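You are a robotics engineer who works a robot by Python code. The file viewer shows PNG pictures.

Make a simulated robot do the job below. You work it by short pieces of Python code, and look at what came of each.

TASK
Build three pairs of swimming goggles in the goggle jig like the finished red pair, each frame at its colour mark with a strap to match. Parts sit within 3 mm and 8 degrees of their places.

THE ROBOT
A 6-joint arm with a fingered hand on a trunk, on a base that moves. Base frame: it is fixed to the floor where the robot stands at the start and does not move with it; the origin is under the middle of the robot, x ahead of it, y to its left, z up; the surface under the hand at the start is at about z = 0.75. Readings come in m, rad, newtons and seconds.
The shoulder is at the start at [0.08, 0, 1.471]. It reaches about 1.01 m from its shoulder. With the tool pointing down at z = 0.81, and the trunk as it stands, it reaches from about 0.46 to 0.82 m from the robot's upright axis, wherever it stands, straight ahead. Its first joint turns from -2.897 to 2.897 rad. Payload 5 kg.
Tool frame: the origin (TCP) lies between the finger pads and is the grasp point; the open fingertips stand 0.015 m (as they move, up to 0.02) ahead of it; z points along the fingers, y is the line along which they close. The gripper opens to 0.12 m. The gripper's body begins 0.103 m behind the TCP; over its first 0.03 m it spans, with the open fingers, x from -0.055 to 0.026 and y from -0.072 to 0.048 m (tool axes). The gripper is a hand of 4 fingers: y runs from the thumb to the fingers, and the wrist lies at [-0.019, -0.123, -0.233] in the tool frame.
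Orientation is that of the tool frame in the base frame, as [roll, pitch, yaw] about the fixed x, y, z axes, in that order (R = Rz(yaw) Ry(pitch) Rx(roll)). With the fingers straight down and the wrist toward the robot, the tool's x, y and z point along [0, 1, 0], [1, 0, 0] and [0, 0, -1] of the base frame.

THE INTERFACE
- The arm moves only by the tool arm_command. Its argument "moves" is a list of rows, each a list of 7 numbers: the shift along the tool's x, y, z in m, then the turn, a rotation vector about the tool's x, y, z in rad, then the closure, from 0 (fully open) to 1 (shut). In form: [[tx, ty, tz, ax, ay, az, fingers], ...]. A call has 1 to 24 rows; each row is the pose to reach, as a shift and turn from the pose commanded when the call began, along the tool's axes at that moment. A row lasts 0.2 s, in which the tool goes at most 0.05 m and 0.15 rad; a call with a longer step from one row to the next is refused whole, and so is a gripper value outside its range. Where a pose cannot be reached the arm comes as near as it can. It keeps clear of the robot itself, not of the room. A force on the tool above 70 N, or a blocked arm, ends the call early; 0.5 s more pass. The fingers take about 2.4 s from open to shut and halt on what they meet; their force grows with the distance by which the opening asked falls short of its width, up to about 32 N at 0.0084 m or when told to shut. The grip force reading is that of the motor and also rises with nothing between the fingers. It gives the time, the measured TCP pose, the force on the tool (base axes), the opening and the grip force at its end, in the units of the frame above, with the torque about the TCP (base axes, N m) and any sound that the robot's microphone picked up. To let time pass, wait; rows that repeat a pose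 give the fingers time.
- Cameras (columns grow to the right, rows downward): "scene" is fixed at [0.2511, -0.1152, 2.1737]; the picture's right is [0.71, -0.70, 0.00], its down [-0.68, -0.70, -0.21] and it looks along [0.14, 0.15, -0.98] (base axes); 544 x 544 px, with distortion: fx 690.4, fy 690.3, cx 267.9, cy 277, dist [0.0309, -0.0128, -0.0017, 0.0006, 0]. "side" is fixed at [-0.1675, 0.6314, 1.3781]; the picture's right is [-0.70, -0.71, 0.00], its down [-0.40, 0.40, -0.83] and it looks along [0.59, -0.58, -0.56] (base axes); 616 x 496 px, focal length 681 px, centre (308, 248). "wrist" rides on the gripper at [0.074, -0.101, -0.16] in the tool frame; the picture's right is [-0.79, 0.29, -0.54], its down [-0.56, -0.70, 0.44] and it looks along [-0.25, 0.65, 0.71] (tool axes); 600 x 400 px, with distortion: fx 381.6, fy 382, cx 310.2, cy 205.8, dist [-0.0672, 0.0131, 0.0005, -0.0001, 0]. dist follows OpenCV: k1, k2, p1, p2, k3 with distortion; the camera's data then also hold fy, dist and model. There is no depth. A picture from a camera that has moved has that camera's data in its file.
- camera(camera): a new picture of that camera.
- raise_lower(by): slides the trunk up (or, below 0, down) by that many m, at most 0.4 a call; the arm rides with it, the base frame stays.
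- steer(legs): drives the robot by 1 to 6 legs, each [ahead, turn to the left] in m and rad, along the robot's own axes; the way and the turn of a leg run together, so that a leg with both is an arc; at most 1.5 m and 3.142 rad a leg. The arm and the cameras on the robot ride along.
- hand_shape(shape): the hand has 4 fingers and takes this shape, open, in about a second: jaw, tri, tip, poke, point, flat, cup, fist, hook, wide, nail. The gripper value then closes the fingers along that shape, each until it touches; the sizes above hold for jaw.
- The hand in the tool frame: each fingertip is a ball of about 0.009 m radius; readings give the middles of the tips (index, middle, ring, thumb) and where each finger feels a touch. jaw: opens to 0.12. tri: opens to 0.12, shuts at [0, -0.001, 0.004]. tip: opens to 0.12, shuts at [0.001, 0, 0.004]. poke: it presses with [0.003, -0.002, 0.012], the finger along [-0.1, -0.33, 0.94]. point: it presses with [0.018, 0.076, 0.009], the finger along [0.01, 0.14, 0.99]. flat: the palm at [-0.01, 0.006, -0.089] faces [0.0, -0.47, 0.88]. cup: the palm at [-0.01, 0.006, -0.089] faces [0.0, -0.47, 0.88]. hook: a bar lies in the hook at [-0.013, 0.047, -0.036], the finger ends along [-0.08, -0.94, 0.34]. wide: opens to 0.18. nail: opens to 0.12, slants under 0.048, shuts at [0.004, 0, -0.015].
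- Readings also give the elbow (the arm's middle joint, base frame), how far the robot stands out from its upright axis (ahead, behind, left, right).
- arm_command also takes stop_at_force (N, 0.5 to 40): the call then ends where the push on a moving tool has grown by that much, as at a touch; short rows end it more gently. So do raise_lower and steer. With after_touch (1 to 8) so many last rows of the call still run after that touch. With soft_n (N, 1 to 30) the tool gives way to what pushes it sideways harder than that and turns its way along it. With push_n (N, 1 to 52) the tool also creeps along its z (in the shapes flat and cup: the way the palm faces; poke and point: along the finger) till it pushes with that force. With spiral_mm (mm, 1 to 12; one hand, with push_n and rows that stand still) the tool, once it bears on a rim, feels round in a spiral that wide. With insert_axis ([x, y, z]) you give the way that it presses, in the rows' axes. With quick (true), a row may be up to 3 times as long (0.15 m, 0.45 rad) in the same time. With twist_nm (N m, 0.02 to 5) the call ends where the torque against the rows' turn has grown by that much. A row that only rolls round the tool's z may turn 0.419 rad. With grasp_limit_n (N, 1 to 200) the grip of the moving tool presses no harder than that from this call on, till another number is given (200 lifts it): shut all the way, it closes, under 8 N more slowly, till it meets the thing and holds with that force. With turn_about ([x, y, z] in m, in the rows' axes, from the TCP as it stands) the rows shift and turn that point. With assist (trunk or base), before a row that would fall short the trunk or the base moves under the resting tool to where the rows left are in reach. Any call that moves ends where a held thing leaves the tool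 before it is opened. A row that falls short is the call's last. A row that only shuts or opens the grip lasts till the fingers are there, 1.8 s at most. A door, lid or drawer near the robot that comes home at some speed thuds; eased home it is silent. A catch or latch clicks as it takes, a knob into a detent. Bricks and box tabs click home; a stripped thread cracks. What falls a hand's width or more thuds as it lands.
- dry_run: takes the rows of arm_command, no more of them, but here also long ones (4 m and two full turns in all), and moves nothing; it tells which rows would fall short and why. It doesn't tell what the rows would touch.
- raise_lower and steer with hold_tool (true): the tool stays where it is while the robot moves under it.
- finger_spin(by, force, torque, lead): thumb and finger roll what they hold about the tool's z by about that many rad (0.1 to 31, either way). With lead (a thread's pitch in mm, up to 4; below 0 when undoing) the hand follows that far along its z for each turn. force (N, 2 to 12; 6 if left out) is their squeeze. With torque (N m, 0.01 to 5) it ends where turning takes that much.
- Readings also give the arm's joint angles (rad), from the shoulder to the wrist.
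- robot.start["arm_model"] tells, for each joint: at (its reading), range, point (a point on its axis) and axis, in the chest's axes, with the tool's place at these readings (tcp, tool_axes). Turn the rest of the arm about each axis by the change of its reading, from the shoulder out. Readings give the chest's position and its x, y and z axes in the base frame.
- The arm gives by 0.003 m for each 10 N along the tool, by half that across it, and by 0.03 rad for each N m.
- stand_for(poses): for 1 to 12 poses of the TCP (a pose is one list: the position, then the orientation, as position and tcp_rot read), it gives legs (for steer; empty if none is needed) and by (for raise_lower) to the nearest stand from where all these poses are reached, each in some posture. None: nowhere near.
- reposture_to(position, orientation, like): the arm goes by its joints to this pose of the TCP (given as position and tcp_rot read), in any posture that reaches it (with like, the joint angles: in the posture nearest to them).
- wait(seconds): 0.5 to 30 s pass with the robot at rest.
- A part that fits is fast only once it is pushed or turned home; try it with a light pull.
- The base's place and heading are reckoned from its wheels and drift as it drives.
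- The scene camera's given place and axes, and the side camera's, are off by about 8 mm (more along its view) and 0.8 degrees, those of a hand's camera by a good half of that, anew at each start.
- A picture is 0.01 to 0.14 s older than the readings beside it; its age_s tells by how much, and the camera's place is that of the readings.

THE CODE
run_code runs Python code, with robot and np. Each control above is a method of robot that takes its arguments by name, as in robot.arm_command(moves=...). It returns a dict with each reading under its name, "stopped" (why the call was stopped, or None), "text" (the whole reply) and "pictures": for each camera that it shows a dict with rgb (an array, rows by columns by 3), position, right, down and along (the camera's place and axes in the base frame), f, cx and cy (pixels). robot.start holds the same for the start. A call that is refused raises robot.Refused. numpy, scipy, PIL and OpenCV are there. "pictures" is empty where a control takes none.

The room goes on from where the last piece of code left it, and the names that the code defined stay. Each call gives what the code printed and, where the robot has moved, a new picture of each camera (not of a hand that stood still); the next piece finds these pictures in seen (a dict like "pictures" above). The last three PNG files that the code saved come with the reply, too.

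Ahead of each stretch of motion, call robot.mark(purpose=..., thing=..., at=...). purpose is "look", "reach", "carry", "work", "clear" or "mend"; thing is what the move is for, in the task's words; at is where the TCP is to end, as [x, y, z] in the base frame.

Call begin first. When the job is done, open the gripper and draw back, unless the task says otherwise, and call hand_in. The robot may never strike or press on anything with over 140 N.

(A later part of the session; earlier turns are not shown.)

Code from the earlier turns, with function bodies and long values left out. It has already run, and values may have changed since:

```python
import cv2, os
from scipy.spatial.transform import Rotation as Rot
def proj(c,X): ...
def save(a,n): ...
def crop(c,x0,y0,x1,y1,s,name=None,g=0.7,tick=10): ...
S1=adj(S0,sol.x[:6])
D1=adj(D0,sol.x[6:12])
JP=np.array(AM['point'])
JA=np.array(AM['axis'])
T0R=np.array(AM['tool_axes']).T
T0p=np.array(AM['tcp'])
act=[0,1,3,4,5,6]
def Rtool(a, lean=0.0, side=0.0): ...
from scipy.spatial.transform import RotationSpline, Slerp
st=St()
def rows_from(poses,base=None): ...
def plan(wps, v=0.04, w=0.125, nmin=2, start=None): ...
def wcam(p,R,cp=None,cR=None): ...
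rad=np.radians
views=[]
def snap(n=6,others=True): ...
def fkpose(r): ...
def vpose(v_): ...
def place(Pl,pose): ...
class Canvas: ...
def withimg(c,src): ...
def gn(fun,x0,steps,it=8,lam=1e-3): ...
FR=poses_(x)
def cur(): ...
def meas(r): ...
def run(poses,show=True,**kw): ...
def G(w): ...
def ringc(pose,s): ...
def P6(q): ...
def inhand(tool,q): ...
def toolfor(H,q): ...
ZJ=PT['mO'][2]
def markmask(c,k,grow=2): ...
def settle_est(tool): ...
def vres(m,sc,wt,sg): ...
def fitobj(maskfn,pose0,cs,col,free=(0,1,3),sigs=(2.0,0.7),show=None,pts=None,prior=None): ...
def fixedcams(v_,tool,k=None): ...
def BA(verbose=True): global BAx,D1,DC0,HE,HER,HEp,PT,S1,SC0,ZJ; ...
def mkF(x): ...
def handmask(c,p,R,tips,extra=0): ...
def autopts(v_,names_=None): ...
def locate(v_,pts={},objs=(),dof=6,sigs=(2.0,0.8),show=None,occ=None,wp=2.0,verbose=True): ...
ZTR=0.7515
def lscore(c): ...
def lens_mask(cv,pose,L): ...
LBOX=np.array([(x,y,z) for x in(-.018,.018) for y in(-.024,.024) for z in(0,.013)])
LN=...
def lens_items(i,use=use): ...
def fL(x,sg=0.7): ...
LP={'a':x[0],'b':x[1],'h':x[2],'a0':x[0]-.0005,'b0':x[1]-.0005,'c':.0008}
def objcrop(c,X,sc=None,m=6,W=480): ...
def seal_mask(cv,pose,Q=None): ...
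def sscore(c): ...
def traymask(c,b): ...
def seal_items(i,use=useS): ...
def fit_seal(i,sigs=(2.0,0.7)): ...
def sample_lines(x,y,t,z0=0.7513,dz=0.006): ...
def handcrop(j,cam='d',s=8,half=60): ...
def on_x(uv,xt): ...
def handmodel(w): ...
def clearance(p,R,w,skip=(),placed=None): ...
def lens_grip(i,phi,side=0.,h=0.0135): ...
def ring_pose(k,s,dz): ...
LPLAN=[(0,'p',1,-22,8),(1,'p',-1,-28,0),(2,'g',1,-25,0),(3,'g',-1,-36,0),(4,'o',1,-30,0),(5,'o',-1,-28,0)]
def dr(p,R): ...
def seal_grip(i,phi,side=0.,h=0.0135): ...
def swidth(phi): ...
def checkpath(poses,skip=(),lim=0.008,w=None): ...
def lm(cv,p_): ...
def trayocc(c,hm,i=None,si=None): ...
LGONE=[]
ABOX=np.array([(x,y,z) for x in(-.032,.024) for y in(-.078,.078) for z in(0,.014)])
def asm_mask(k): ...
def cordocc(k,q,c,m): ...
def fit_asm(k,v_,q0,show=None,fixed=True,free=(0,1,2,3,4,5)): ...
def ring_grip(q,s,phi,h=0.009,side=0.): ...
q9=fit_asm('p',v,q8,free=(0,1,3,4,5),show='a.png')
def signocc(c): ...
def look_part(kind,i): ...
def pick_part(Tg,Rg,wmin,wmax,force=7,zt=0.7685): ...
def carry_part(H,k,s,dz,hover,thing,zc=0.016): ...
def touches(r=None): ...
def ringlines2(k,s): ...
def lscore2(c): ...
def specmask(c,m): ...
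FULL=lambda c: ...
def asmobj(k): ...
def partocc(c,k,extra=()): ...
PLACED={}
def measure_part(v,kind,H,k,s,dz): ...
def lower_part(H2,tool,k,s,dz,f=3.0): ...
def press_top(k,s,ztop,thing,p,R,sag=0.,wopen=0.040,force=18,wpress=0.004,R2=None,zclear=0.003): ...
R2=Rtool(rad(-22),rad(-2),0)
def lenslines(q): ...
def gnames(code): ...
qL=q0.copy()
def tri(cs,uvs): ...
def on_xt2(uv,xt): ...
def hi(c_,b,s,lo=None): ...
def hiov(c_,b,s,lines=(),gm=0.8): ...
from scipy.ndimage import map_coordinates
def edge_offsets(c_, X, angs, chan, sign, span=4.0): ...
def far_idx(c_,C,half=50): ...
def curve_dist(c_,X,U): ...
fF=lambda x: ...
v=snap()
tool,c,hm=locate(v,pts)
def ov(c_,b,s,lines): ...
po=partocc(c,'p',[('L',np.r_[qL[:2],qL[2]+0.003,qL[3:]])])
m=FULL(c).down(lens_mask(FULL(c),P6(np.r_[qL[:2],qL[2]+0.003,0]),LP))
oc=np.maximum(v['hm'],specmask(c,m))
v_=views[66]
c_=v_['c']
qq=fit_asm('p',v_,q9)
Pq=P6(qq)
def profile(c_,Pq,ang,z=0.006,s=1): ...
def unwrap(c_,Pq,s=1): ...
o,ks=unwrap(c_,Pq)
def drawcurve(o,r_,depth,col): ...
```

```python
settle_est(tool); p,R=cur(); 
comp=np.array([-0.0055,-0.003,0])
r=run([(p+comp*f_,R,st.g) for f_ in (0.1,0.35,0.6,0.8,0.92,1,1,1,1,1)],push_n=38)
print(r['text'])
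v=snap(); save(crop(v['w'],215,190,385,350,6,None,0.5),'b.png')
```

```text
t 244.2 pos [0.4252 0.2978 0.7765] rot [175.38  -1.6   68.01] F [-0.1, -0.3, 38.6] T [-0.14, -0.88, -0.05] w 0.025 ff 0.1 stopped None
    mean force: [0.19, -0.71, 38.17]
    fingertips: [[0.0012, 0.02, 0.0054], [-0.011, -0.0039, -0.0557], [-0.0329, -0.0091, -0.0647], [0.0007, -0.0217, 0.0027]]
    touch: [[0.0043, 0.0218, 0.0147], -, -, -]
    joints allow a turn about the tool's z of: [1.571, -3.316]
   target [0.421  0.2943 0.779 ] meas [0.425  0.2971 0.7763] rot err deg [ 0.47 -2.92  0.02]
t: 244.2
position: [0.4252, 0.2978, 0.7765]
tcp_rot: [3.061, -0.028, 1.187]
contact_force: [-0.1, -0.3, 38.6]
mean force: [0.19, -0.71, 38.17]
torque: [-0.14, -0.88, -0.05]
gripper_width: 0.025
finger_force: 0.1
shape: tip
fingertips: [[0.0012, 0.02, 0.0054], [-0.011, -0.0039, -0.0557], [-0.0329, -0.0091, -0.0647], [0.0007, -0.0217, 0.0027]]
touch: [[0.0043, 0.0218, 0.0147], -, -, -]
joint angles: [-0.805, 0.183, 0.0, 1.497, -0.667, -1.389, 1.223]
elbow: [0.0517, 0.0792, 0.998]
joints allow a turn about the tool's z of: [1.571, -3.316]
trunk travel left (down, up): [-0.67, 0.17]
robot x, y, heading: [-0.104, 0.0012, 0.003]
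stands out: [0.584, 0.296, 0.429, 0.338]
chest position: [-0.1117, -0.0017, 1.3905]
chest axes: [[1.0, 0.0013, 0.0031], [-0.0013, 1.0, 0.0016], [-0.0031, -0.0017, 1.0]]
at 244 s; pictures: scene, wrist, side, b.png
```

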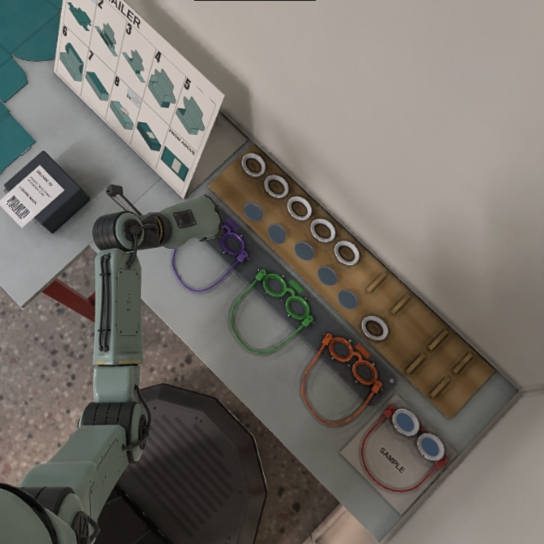

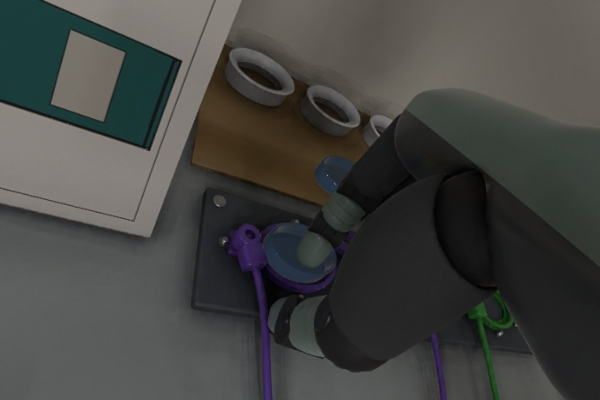

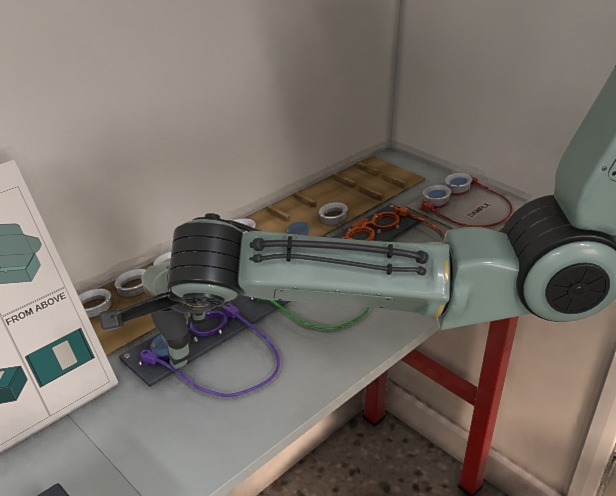

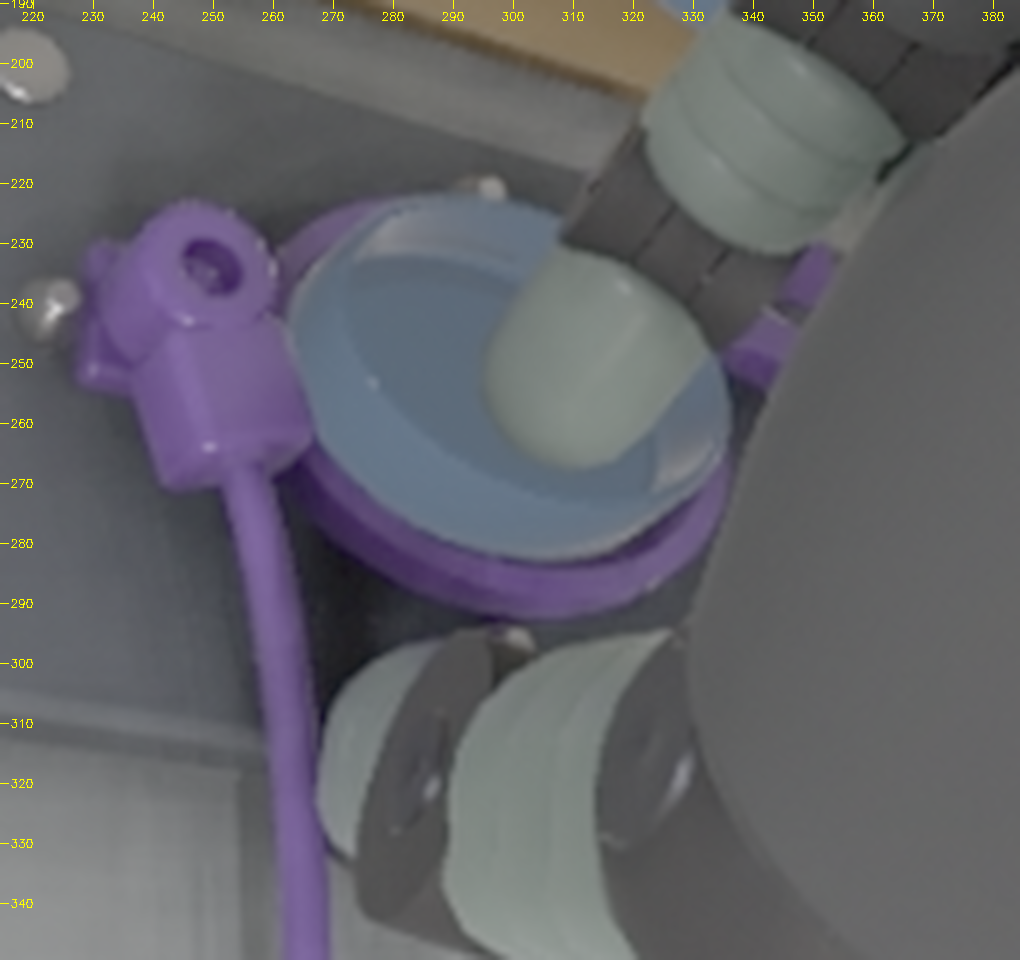

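```python
v['p'],v['R']=st.m
pts=autopts(v); print(pts)
tool,c,hm=locate(v,pts)
def unwrap_rgb(c_,Pq,s=1,z=0.006):
    rows=[]; ks=[]; ds=np.arange(-0.020,0.008,0.0001)
    for a_ in np.radians(np.arange(0,360,1.)):
        n_=np.array([np.cos(a_)/.0212,np.sin(a_)/.0273,0]); n_/=np.linalg.norm(n_)
        X0=np.array([.0212*np.cos(a_),s*.033+.0273*np.sin(a_),z]); u=proj(c_,place(X0+ds[:,None]*n_,Pq))
        d=X0-Pq[1].T@(c_['position']-Pq[0]); ks.append((d@n_)/(-d[2]))
        rows.append(np.stack([map_coordinates(c_['rgbf'][...,k_],[u[:,1],u[:,0]],order=3) for k_ in range(3)],-1))
    A=np.array(rows).transpose(1,0,2)[::-1]; l,h_=np.percentile(A,1),np.percentile(A,97); o=(np.clip((A-l)/(h_-l),0,1)*255).astype(np.uint8)
    o=cv2.resize(np.ascontiguousarray(o),None,fx=3.5,fy=2.5,interpolation=cv2.INTER_LINEAR)
    for d in range(-19,8): y_=int((7.95-d)*25); cv2.line(o,(0,y_),(10,y_),(255,255,0),1); cv2.putText(o,str(d),(12,y_+4),0,0.4,(255,255,0),1); cv2.line(o,(620,y_),(630,y_),(255,255,0),1)
    for a_ in range(0,360,30): cv2.putText(o,'%d:%.2f'%(a_,ks[a_]),(int(a_*3.5),14),0,0.4,(255,255,0),1)
    return o,np.array(ks)
po=partocc(c,'p',[('L',np.r_[qL[:2],qL[2]+0.002,qL[3:]])])
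qf=fitobj(asm_mask('p'),np.r_[0.448,0.2578,ZJ,0],[(c,cordocc('p',np.r_[FR['p'][:2],ZJ,0],c,np.maximum.reduce([v['hm'],markmask(c,'p'),po])))],'p',pts=ABOX,prior=[.002,.002,.002,.02,1,1]); print(qf)
o,ks=unwrap_rgb(c,P6(qf))
def drawcurve(o,r_,depth,col):
    for a_ in range(0,360,4): cv2.circle(o,(int(a_*3.5),int((7.95-(r_-ks[a_]*depth))*25)),1,col,-1)
drawcurve(o,-4.8,3.7,(0,255,0)); drawcurve(o,-4.8,3.7-11,(255,255,0)); drawcurve(o,-3.7,1.2,(255,0,0)); drawcurve(o,0,0,(255,255,255)); drawcurve(o,0,6,(255,255,255))
save(o,'a.png')
```

```text
{'pL': (223.51, 240.67), 'pTL': (296.41, 221.38), 'gBL': (499.94, 333.39), 'scrL': (219.17, 200.47)}
locate d [ 0.001   0.0001 -0.0001 -0.0001  0.0002  0.0009] tool [0.426  0.2968 0.7761] pt res [[0.3, -0.9], [-0.7, 0.7], [-0.0, -0.7], [0.2, 0.3]]
[ 0.4477  0.2575  0.7562 -0.0166  0.      0.    ]
at 244 s; pictures: a.png
```

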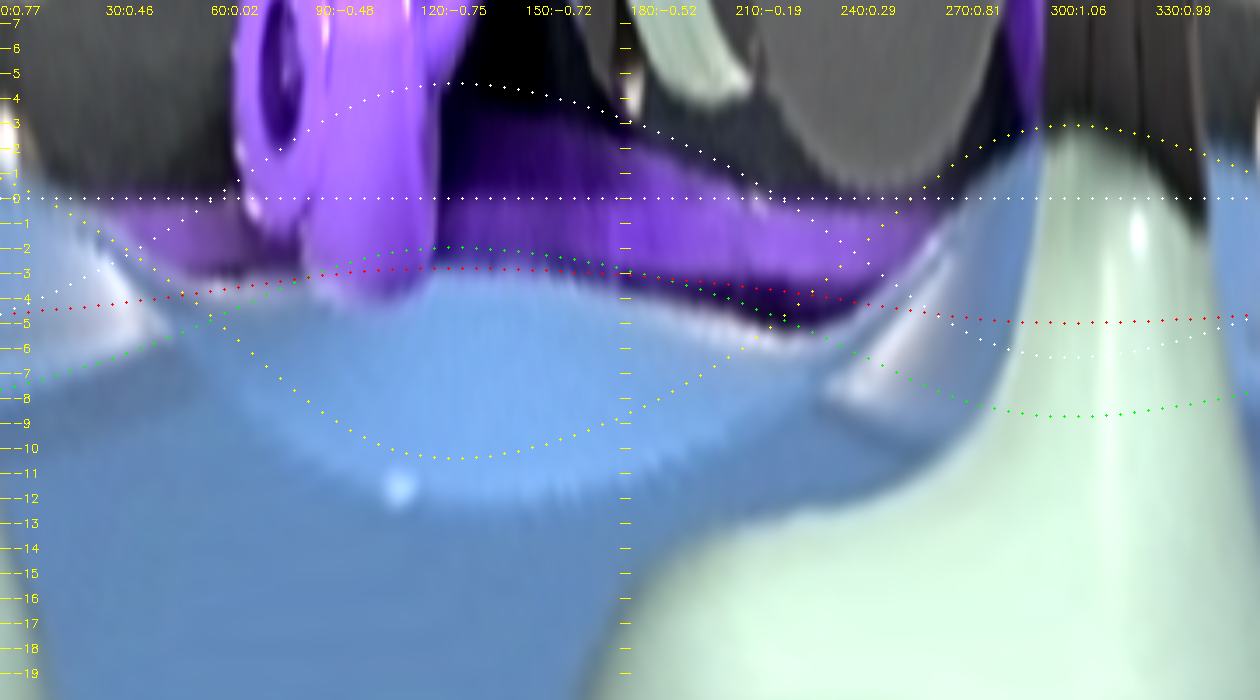

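```python
v=snap()
print(st.r['text'])
save(cv2.resize(v['w']['rgb'],None,fx=2,fy=2,interpolation=cv2.INTER_CUBIC),'a.png')
save(cv2.resize(v['s']['rgb'],None,fx=2,fy=2,interpolation=cv2.INTER_CUBIC),'b.png')
save(cv2.resize(v['d']['rgb'],None,fx=2,fy=2,interpolation=cv2.INTER_CUBIC),'c.png')
```

```text
t: 244.2
position: [0.4252, 0.2978, 0.7765]
tcp_rot: [3.061, -0.028, 1.187]
contact_force: [-0.1, -0.3, 38.6]
mean force: [0.19, -0.71, 38.17]
torque: [-0.14, -0.88, -0.05]
gripper_width: 0.025
finger_force: 0.1
shape: tip
fingertips: [[0.0012, 0.02, 0.0054], [-0.011, -0.0039, -0.0557], [-0.0329, -0.0091, -0.0647], [0.0007, -0.0217, 0.0027]]
touch: [[0.0043, 0.0218, 0.0147], -, -, -]
joint angles: [-0.805, 0.183, 0.0, 1.497, -0.667, -1.389, 1.223]
elbow: [0.0517, 0.0792, 0.998]
joints allow a turn about the tool's z of: [1.571, -3.316]
trunk travel left (down, up): [-0.67, 0.17]
robot x, y, heading: [-0.104, 0.0012, 0.003]
stands out: [0.584, 0.296, 0.429, 0.338]
chest position: [-0.1117, -0.0017, 1.3905]
chest axes: [[1.0, 0.0013, 0.0031], [-0.0013, 1.0, 0.0016], [-0.0031, -0.0017, 1.0]]
at 244 s; pictures: a.png, b.png, c.png
```

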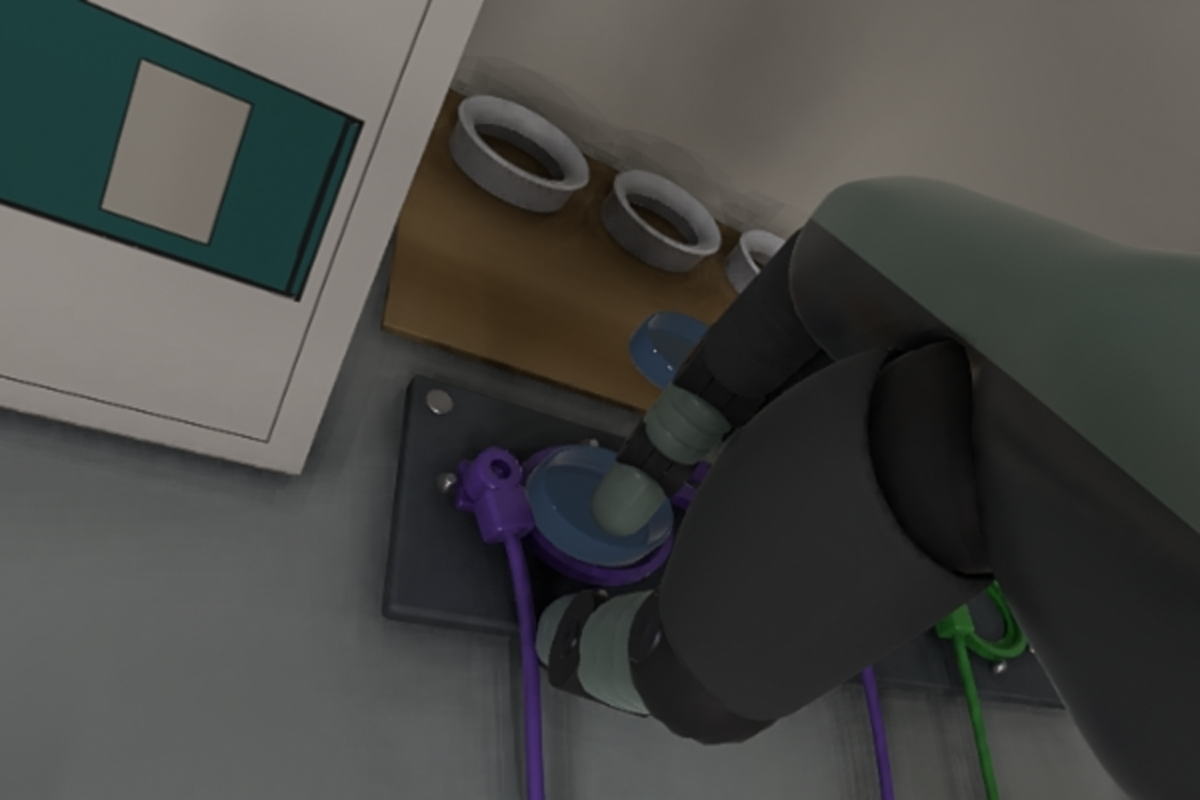

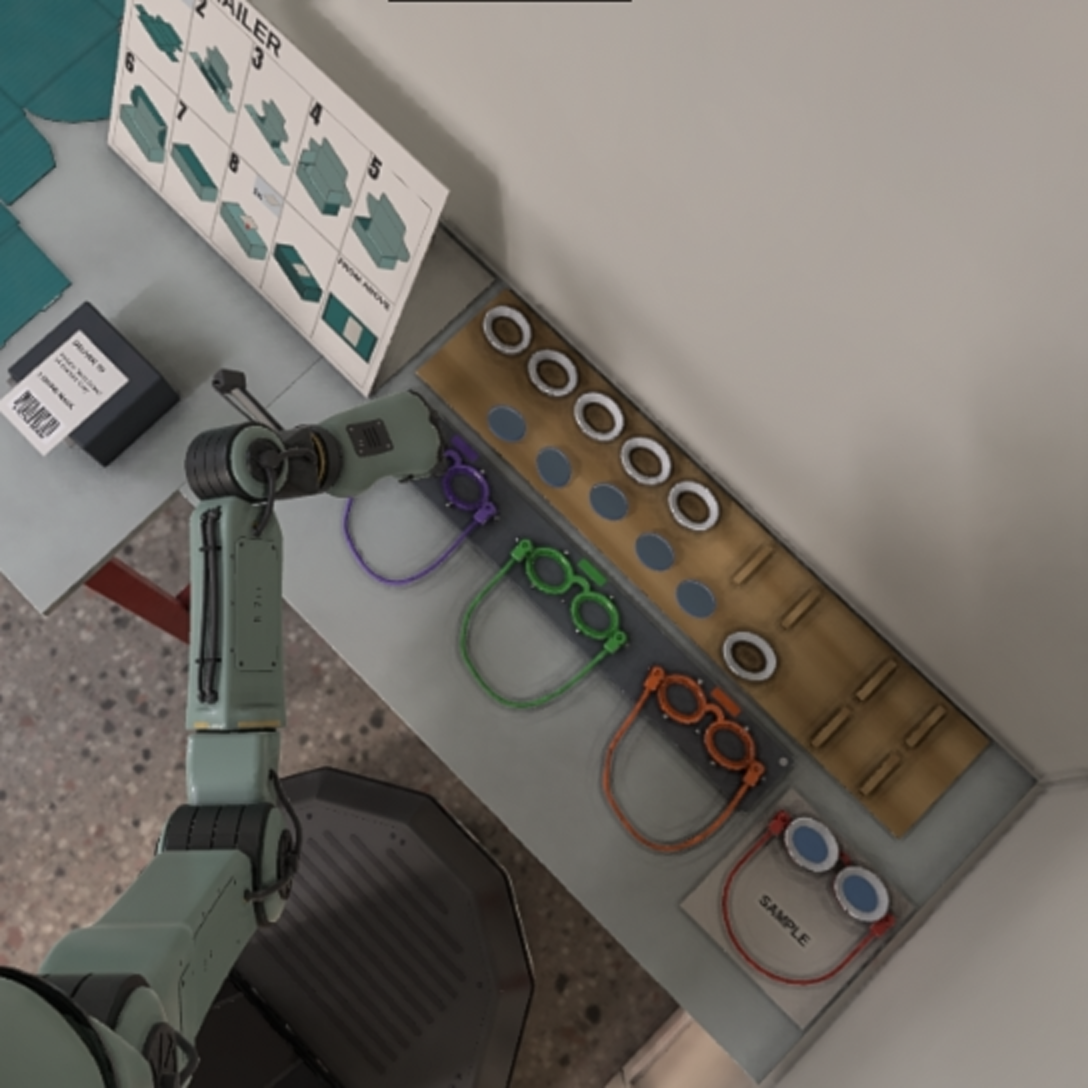

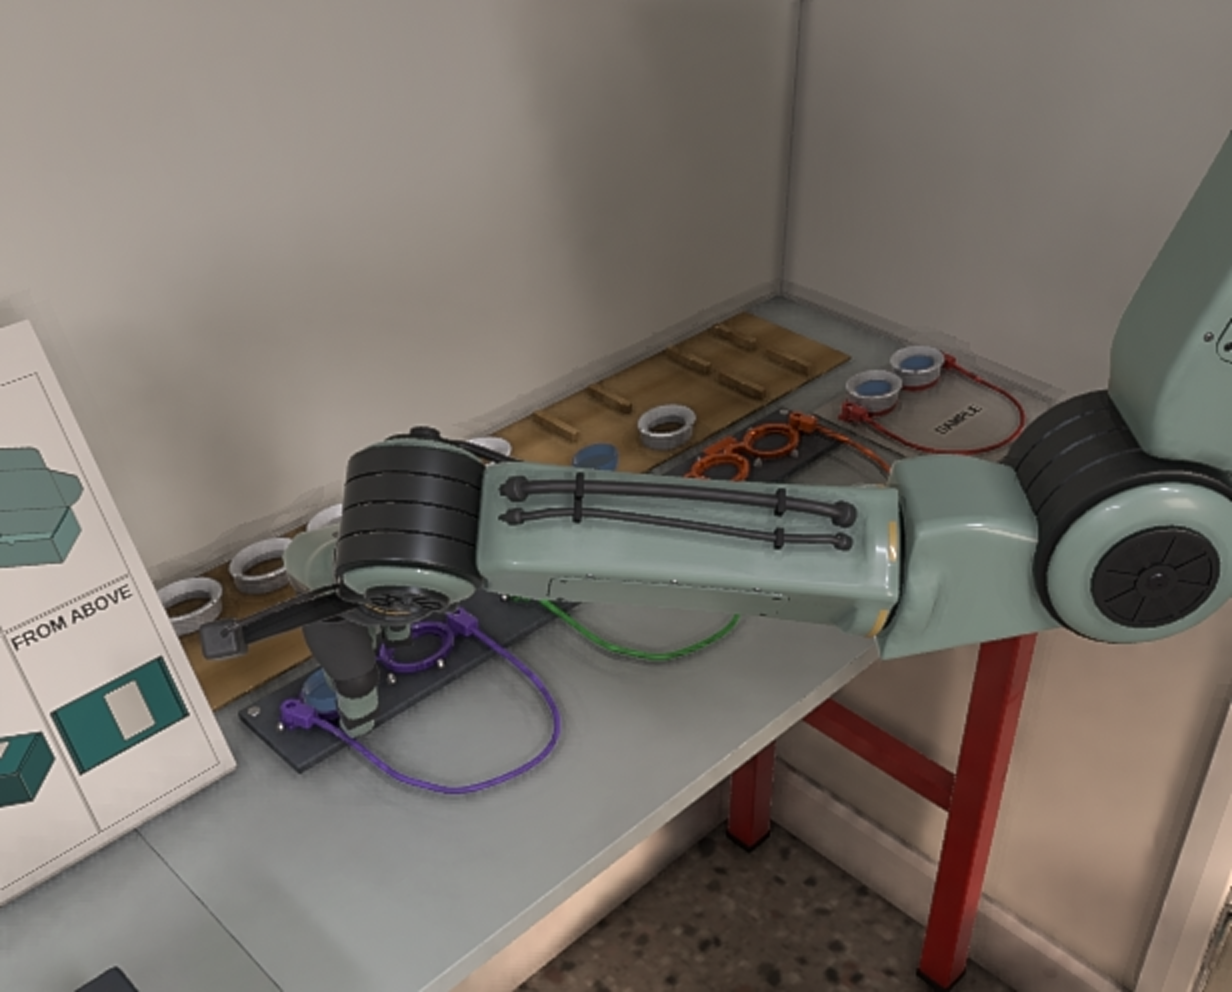

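```python
print(np.degrees(Rot.from_matrix(R2@Rtool(rad(-22),rad(-2),0).T).as_rotvec()))
i,k,s,phi,side=LPLAN[0] if LPLAN[0][0]==1 else LPLAN[1]
print(i,k,s,phi,side)
Tg,Rg=lens_grip(i,phi,side); print(Tg)
st.est=(np.array([0.421,0.2943,0.757]),R2); p=st.est[0].copy(); g0=st.g; print(g0)
pu=np.array([0.425,0.297,0.777])
poses=[(p+(pu-p)*f,R2,g0) for f in (0.3,0.65,1.0)]+[(pu+[0,0,0.007],R2,g0),(pu+[0,0,0.016],R2,g0)]
sl=Slerp([0,1],Rot.from_matrix([R2,Rg])); Th=Tg+[0,0,0.019]
rest=plan([(np.r_[0.85*pu[:2]+0.15*Th[:2],0.803],sl(0.15).as_matrix(),G(0.028)),(np.r_[0.2*pu[:2]+0.8*Th[:2],0.800],sl(0.85).as_matrix(),G(0.039)),(Th,Rg,G(0.041))],0.025,start=(pu+[0,0,0.016],R2,g0))
poses+=rest
print(len(poses),checkpath(rest,[('L',0)]),robot.dry_run(moves=rows_from(poses))['text'][:100])
robot.mark(purpose='reach',thing='lens',at=list(Tg))
r=run(poses)
v=look_part('L',i)
save(cv2.resize(v['w']['rgb'],None,fx=2,fy=2,interpolation=cv2.INTER_CUBIC),'a.png')
```

```text
[0. 0. 0.]
1 p -1 -28 0
[0.5283 0.2444 0.769 ]
0.8
12 {'sign': 0.0712, 'wall': 0.0635, 'part': 0.0144} every row is in reach
fingertips at the last pose, as now bent (base frame): [[0.548, 0.238, 0.781],
t 247.0 pos [0.5275 0.2441 0.7855] rot [178.13  -0.06  69.16] F [0.3, 0.5, -0.1] T [-0.02, 0.02, -0.02] w 0.041 ff 0.0 stopped None
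    fingertips: [[-0.001, 0.0295, 0.0054], [-0.011, -0.0039, -0.0557], [-0.0329, -0.0091, -0.0647], [0.0005, -0.0306, 0.0032]]
    joints allow a turn about the tool's z of: [1.222, -2.443]
   target [0.5283 0.2444 0.788 ] meas [0.5281 0.2444 0.7861] rot err deg [ 0.19  0.11 -0.2 ]
L 1 seen off by [ 0.001  -0.0006] -0.2
at 247 s; pictures: scene, wrist, side, b.png, a.png
```

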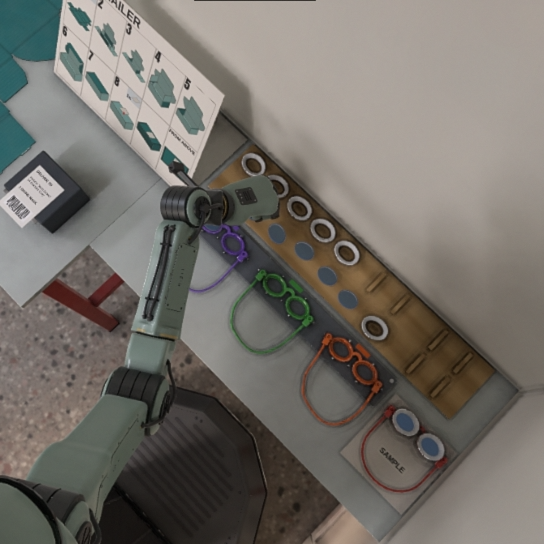

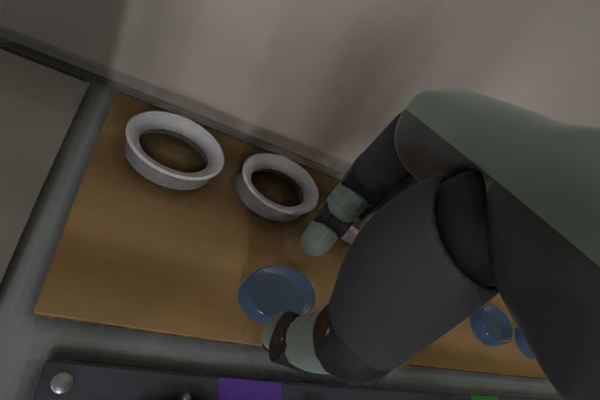

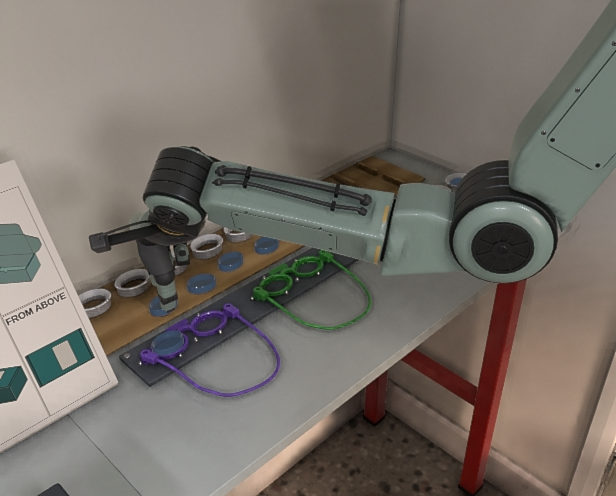

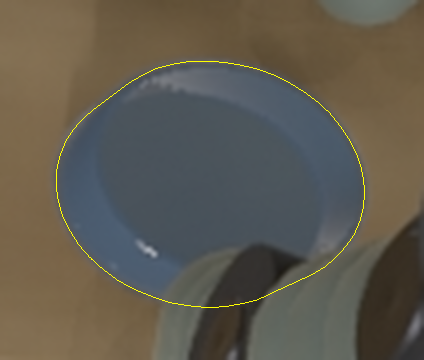

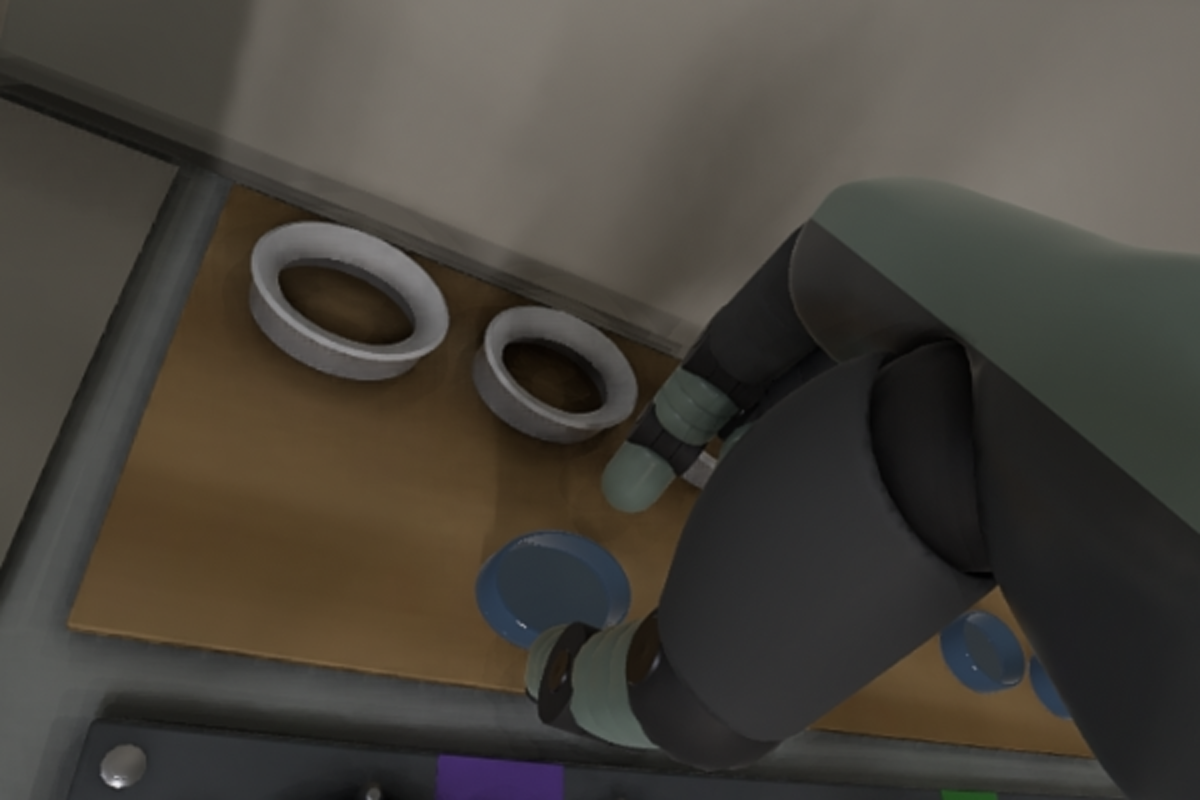

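```python
cd=withimg(D1,v['d'])
save(crop(cd,130,295,260,385,8),'c.png')
r=pick_part(Tg,Rg,0.024,0.036)
z=st.est[0][2]
H=inhand((np.r_[Tg[:2],z],Rg),np.r_[LN[i][:2],0.7528,LN[i][3]]); LGONE.append(i); print(H[0])
```

```text
t 249.0 pos [0.5299 0.2435 0.7687] rot [178.08  -0.06  69.16] F [0.2, -0.5, 0.3] T [0.01, 0.01, 0.0] w 0.0416 ff 0.1 stopped stopped in row 7: the force on the tool changed by as much as was asked; the commanded pose now lies on the row's line, as far along as the tool got
    fingertips: [[-0.001, 0.0295, 0.0054], [-0.011, -0.0039, -0.0557], [-0.0329, -0.0091, -0.0647], [0.0005, -0.0306, 0.0032]]
    joints allow a turn about the tool's z of: [1.047, -2.443]
    stopped in row 7: the force on the tool changed by as much as was asked; the commanded pose now lies on the row's line, as far along as the tool got
   target [0.5283 0.2444 0.766 ] meas [0.5299 0.2431 0.769 ] rot err deg [ 0.13 -0.01 -0.12]
touch z 0.7689862284665475
t 249.9 pos [0.5307 0.2438 0.7697] rot [177.96  -0.11  69.16] F [-1.0, 0.3, 2.0] T [-0.01, -0.05, -0.01] w 0.0332 ff 0.0 stopped None
    fingertips: [[0.0012, 0.0223, 0.0047], [-0.011, -0.0039, -0.0557], [-0.0329, -0.0091, -0.0647], [-0.0004, -0.0306, 0.0034]]
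    touch: [[0.0041, 0.0234, 0.0145], -, -, [0.0038, -0.0295, 0.0099]]
    joints allow a turn about the tool's z of: [1.047, -2.443]
   target [0.5283 0.2444 0.769 ] meas [0.5304 0.243  0.7696] rot err deg [ 0.13 -0.08 -0.12]
[ 0.0003 -0.0012  0.0165]
at 250 s; pictures: scene, wrist, side, c.png
```

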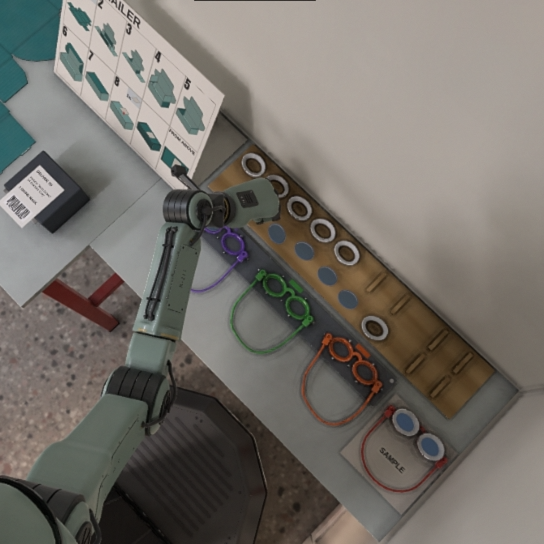

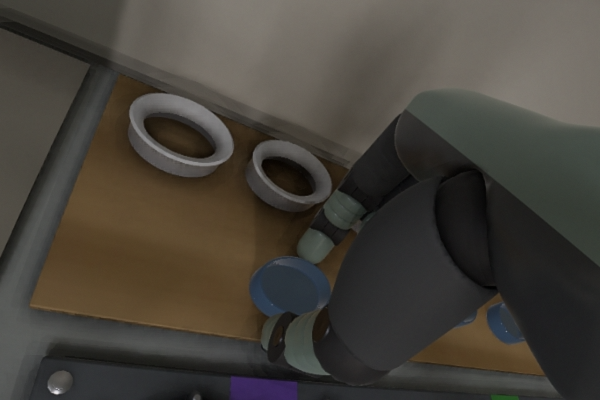

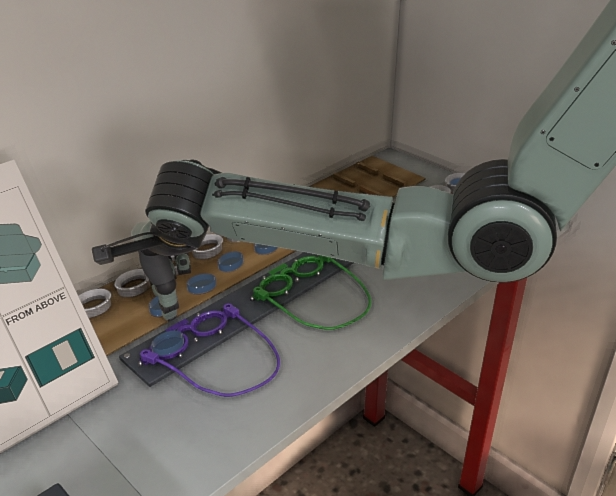

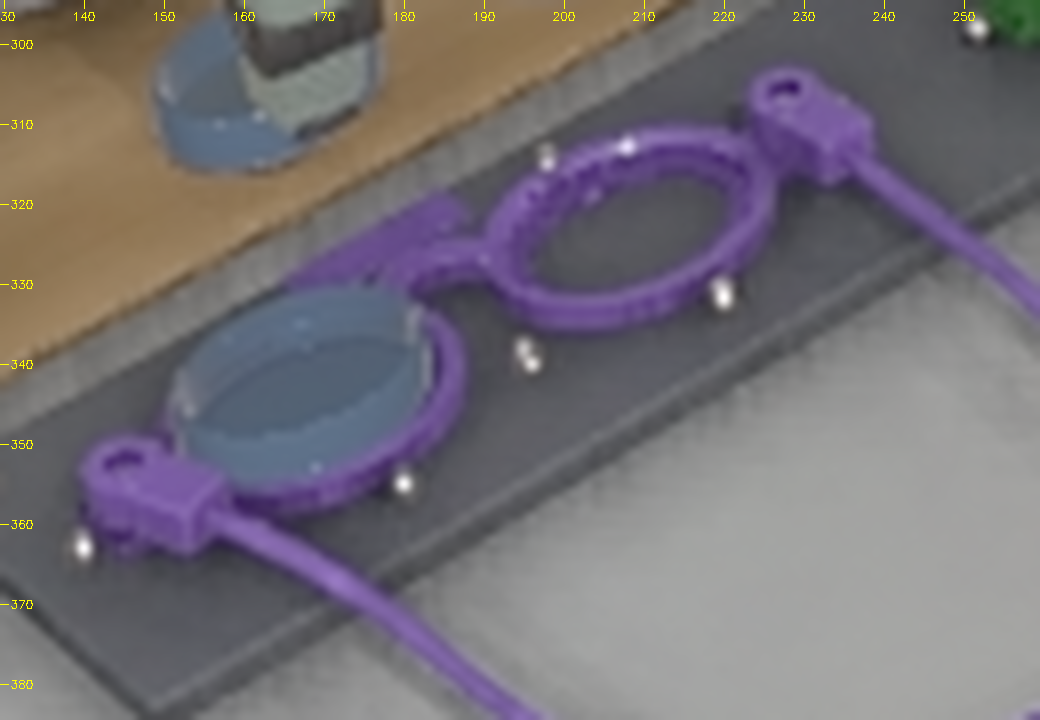

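```python
p,R=cur()
r=run([(p+[0,0,0.0010],R,1.0)]*3,grasp_limit_n=7)
print(r['finger_force'],r['gripper_width'])
```

```text
t 251.0 pos [0.5292 0.2435 0.7696] rot [178.13  -0.11  69.21] F [-1.2, -0.7, -1.3] T [0.02, 0.0, 0.01] w 0.0271 ff 7.3 stopped None
    mean force: [-0.82, 0.5, -0.3]
    fingertips: [[0.0016, 0.019, 0.005], [-0.0117, -0.0035, -0.0645], [-0.0332, -0.0081, -0.0722], [-0.0005, -0.0301, 0.0028]]
    touch: [[-0.0001, 0.0118, 0.0055], -, -, [0.0022, -0.0244, 0.0063]]
    joints allow a turn about the tool's z of: [1.047, -2.443]
   target [0.5283 0.2444 0.7703] meas [0.5289 0.2437 0.7693] rot err deg [ 0.17  0.07 -0.13]
7.3 0.0271
at 251 s; pictures: scene, wrist, side
```

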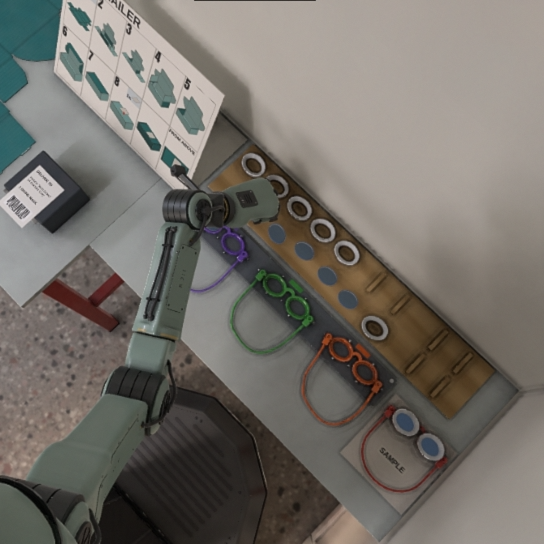

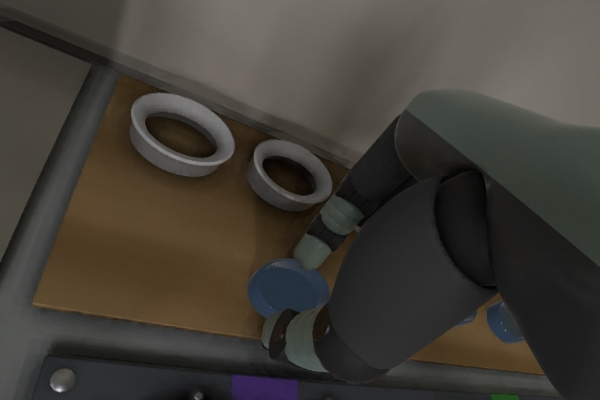

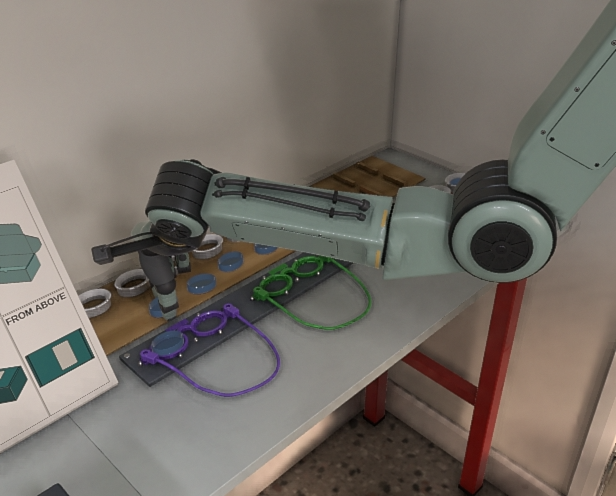

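```python
v=snap(); p,R=vpose(v); c=withimg(wcam(p,R,HEp,HER),v['w']); hm=handmask(None,None,None,v['tips'])
q0=np.r_[(p+R@np.array([0.0005,-0.0058,0.0165]))[:2],0.7528,LN[i][3],0,0]
q=fitobj(lm,q0,[(c,trayocc(c,hm,i))],lscore,pts=LBOX,show='a.png',prior=[.002,.002,.003,.05,1,1])
print(q0,q,np.degrees(q[3]))
q[2]=0.7528
H=inhand((np.r_[p[:2],0.7696],R),q); print(H[0])
PLACED[('p',1)]=('L',np.r_[ring_pose('p',1,0.0025),0,0])
st.est=(np.r_[p[:2],0.7698],st.est[1])
v,Tp,Rp=carry_part(H,k,s,0.0015,0.0085,'lens')
H2,tool=measure_part(v,'L',H,k,s,0.0015)
```

```text
[0.5239 0.2464 0.7528 0.1279 0.     0.    ] [0.5251 0.2469 0.7528 0.1146 0.     0.    ] 6.564682954852778
[ 0.0014 -0.0049  0.0167]
{'sign': 0.0684, 'wall': 0.0656, 'part': 1}
t 252.7 pos [0.4493 0.2211 0.7805] rot [178.08   0.    62.62] F [0.7, -0.4, 0.4] T [0.0, -0.01, 0.0] w 0.0267 ff 7.2 stopped None
    fingertips: [[0.0016, 0.019, 0.005], [-0.012, -0.0031, -0.0685], [-0.0324, -0.006, -0.077], [-0.0002, -0.0292, 0.0029]]
    touch: [[0.0005, 0.0135, 0.0046], -, -, [0.0013, -0.0206, 0.0035]]
    joints allow a turn about the tool's z of: [1.92, -3.84]
Traceback (most recent call last):
  File "code21", line 21, in run
    pm,Rm=meas(r); pt,Rt=poses[-1][:2]; st.m=(pm,Rm)
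          ~~~~^^^
  File "code21", line 14, in meas
    pf,Rf=fkpose(r); ps.append(pf-FKb); Rs.append(Rf); w.append(1)
          ~~~~~~^^^
  File "code18", line 12, in fkpose
    p,R=fk(np.array(r['joint angles'])); C=np.array(r['chest axes']).T; return np.array(r['chest position'])+C@p,C@R
        ~~^^^^^^^^^^^^^^^^^^^^^^^^^^^^^
  File "code7", line 15, in fk
    Ri=Rot.from_rotvec(JA[i]/np.linalg.norm(JA[i])*(q[i]-q0[i])).as_matrix()
                                                         ~~^^^
IndexError: index 6 is out of bounds for axis 0 with size 6
at 253 s; pictures: scene, wrist, side, a.png
```

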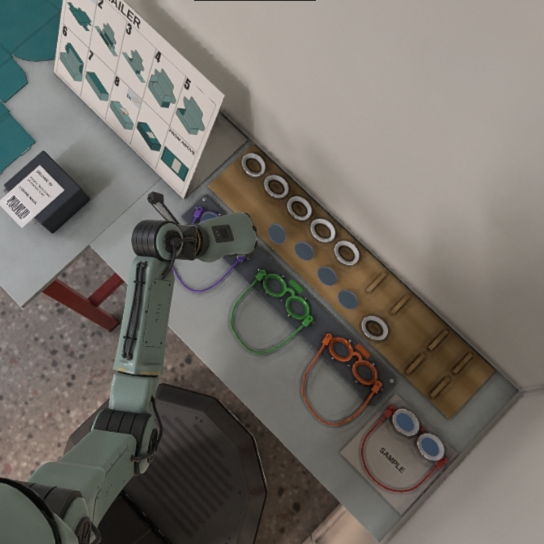

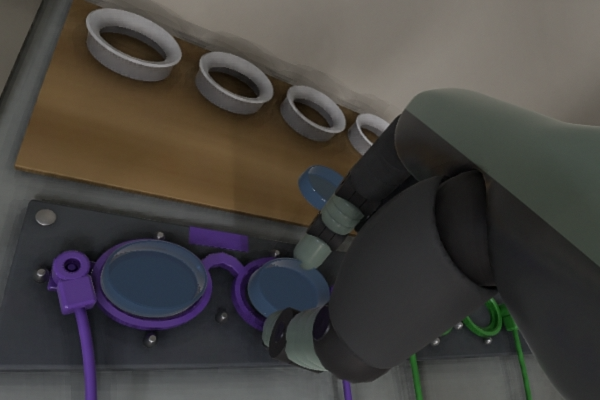

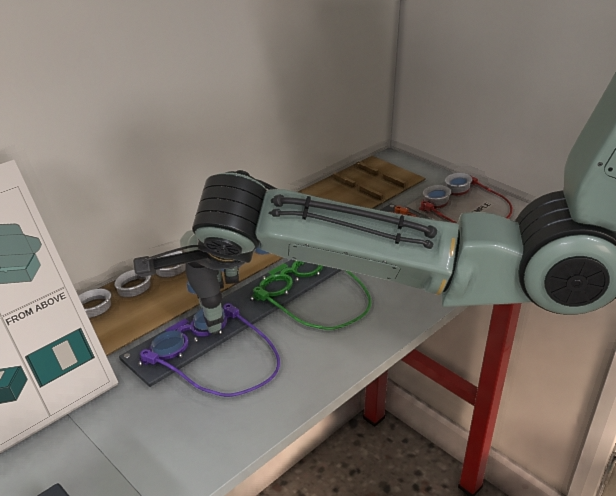

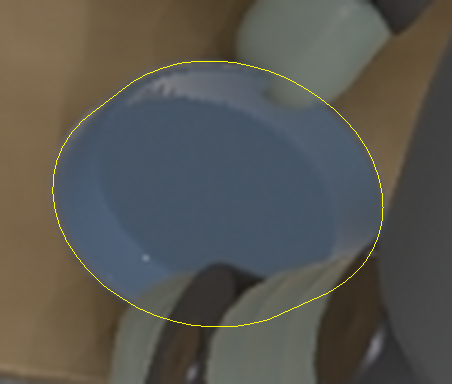

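```python
am=robot.start['arm_model']
QZERO=np.array(am['at']); q0=QZERO.copy()
def fk(q,pts=False):
    R=np.eye(3); p=np.zeros(3); out=[]
    for i in act:
        out.append(R@JP[i]+p)
        Ri=Rot.from_rotvec(JA[i]/np.linalg.norm(JA[i])*(q[i]-QZERO[i])).as_matrix()
        p=R@(JP[i]-Ri@JP[i])+p; R=R@Ri
    return (R@T0p+p,R@T0R,np.array(out)) if pts else (R@T0p+p,R@T0R)
print(fkpose(st.r)[0],st.r['position'])
Tp,Rp=toolfor(H,ring_pose(k,s,0.0015)); st.est=(Tp+[0,0,0.0085],Rp); st.m=meas(st.r); print(st.est[0],st.m[0])
v=snap()
H2,tool=measure_part(v,'L',H,k,s,0.0015)
save(hiov(v['c'],(20,200,360,380),3.5,[(L_,(255,255,0)) for L_ in lenslines(PLACED[('p',1)][1])]),'a.png')
```

```text
[0.45   0.2222 0.7821] [0.4493, 0.2211, 0.7805]
[0.4499 0.2221 0.783 ] [0.4497 0.221  0.7808]
locate d [-0.0011 -0.0006 -0.0011 -0.0009 -0.0003  0.0005] tool [0.4489 0.2208 0.7808] pt res [[0.6, -0.4], [0.3, -0.6], [-0.2, -0.9], [-0.1, -1.0], [0.1, -0.7]]
['pL', 'pTL', 'pBL', 'pN', 'scrL']
moved in hand [ 0.0001 -0.0006] 0.9 | off target [-0.0008 -0.0019  0.0062] 1.0
at 253 s; pictures: c.png, b.png, a.png
```

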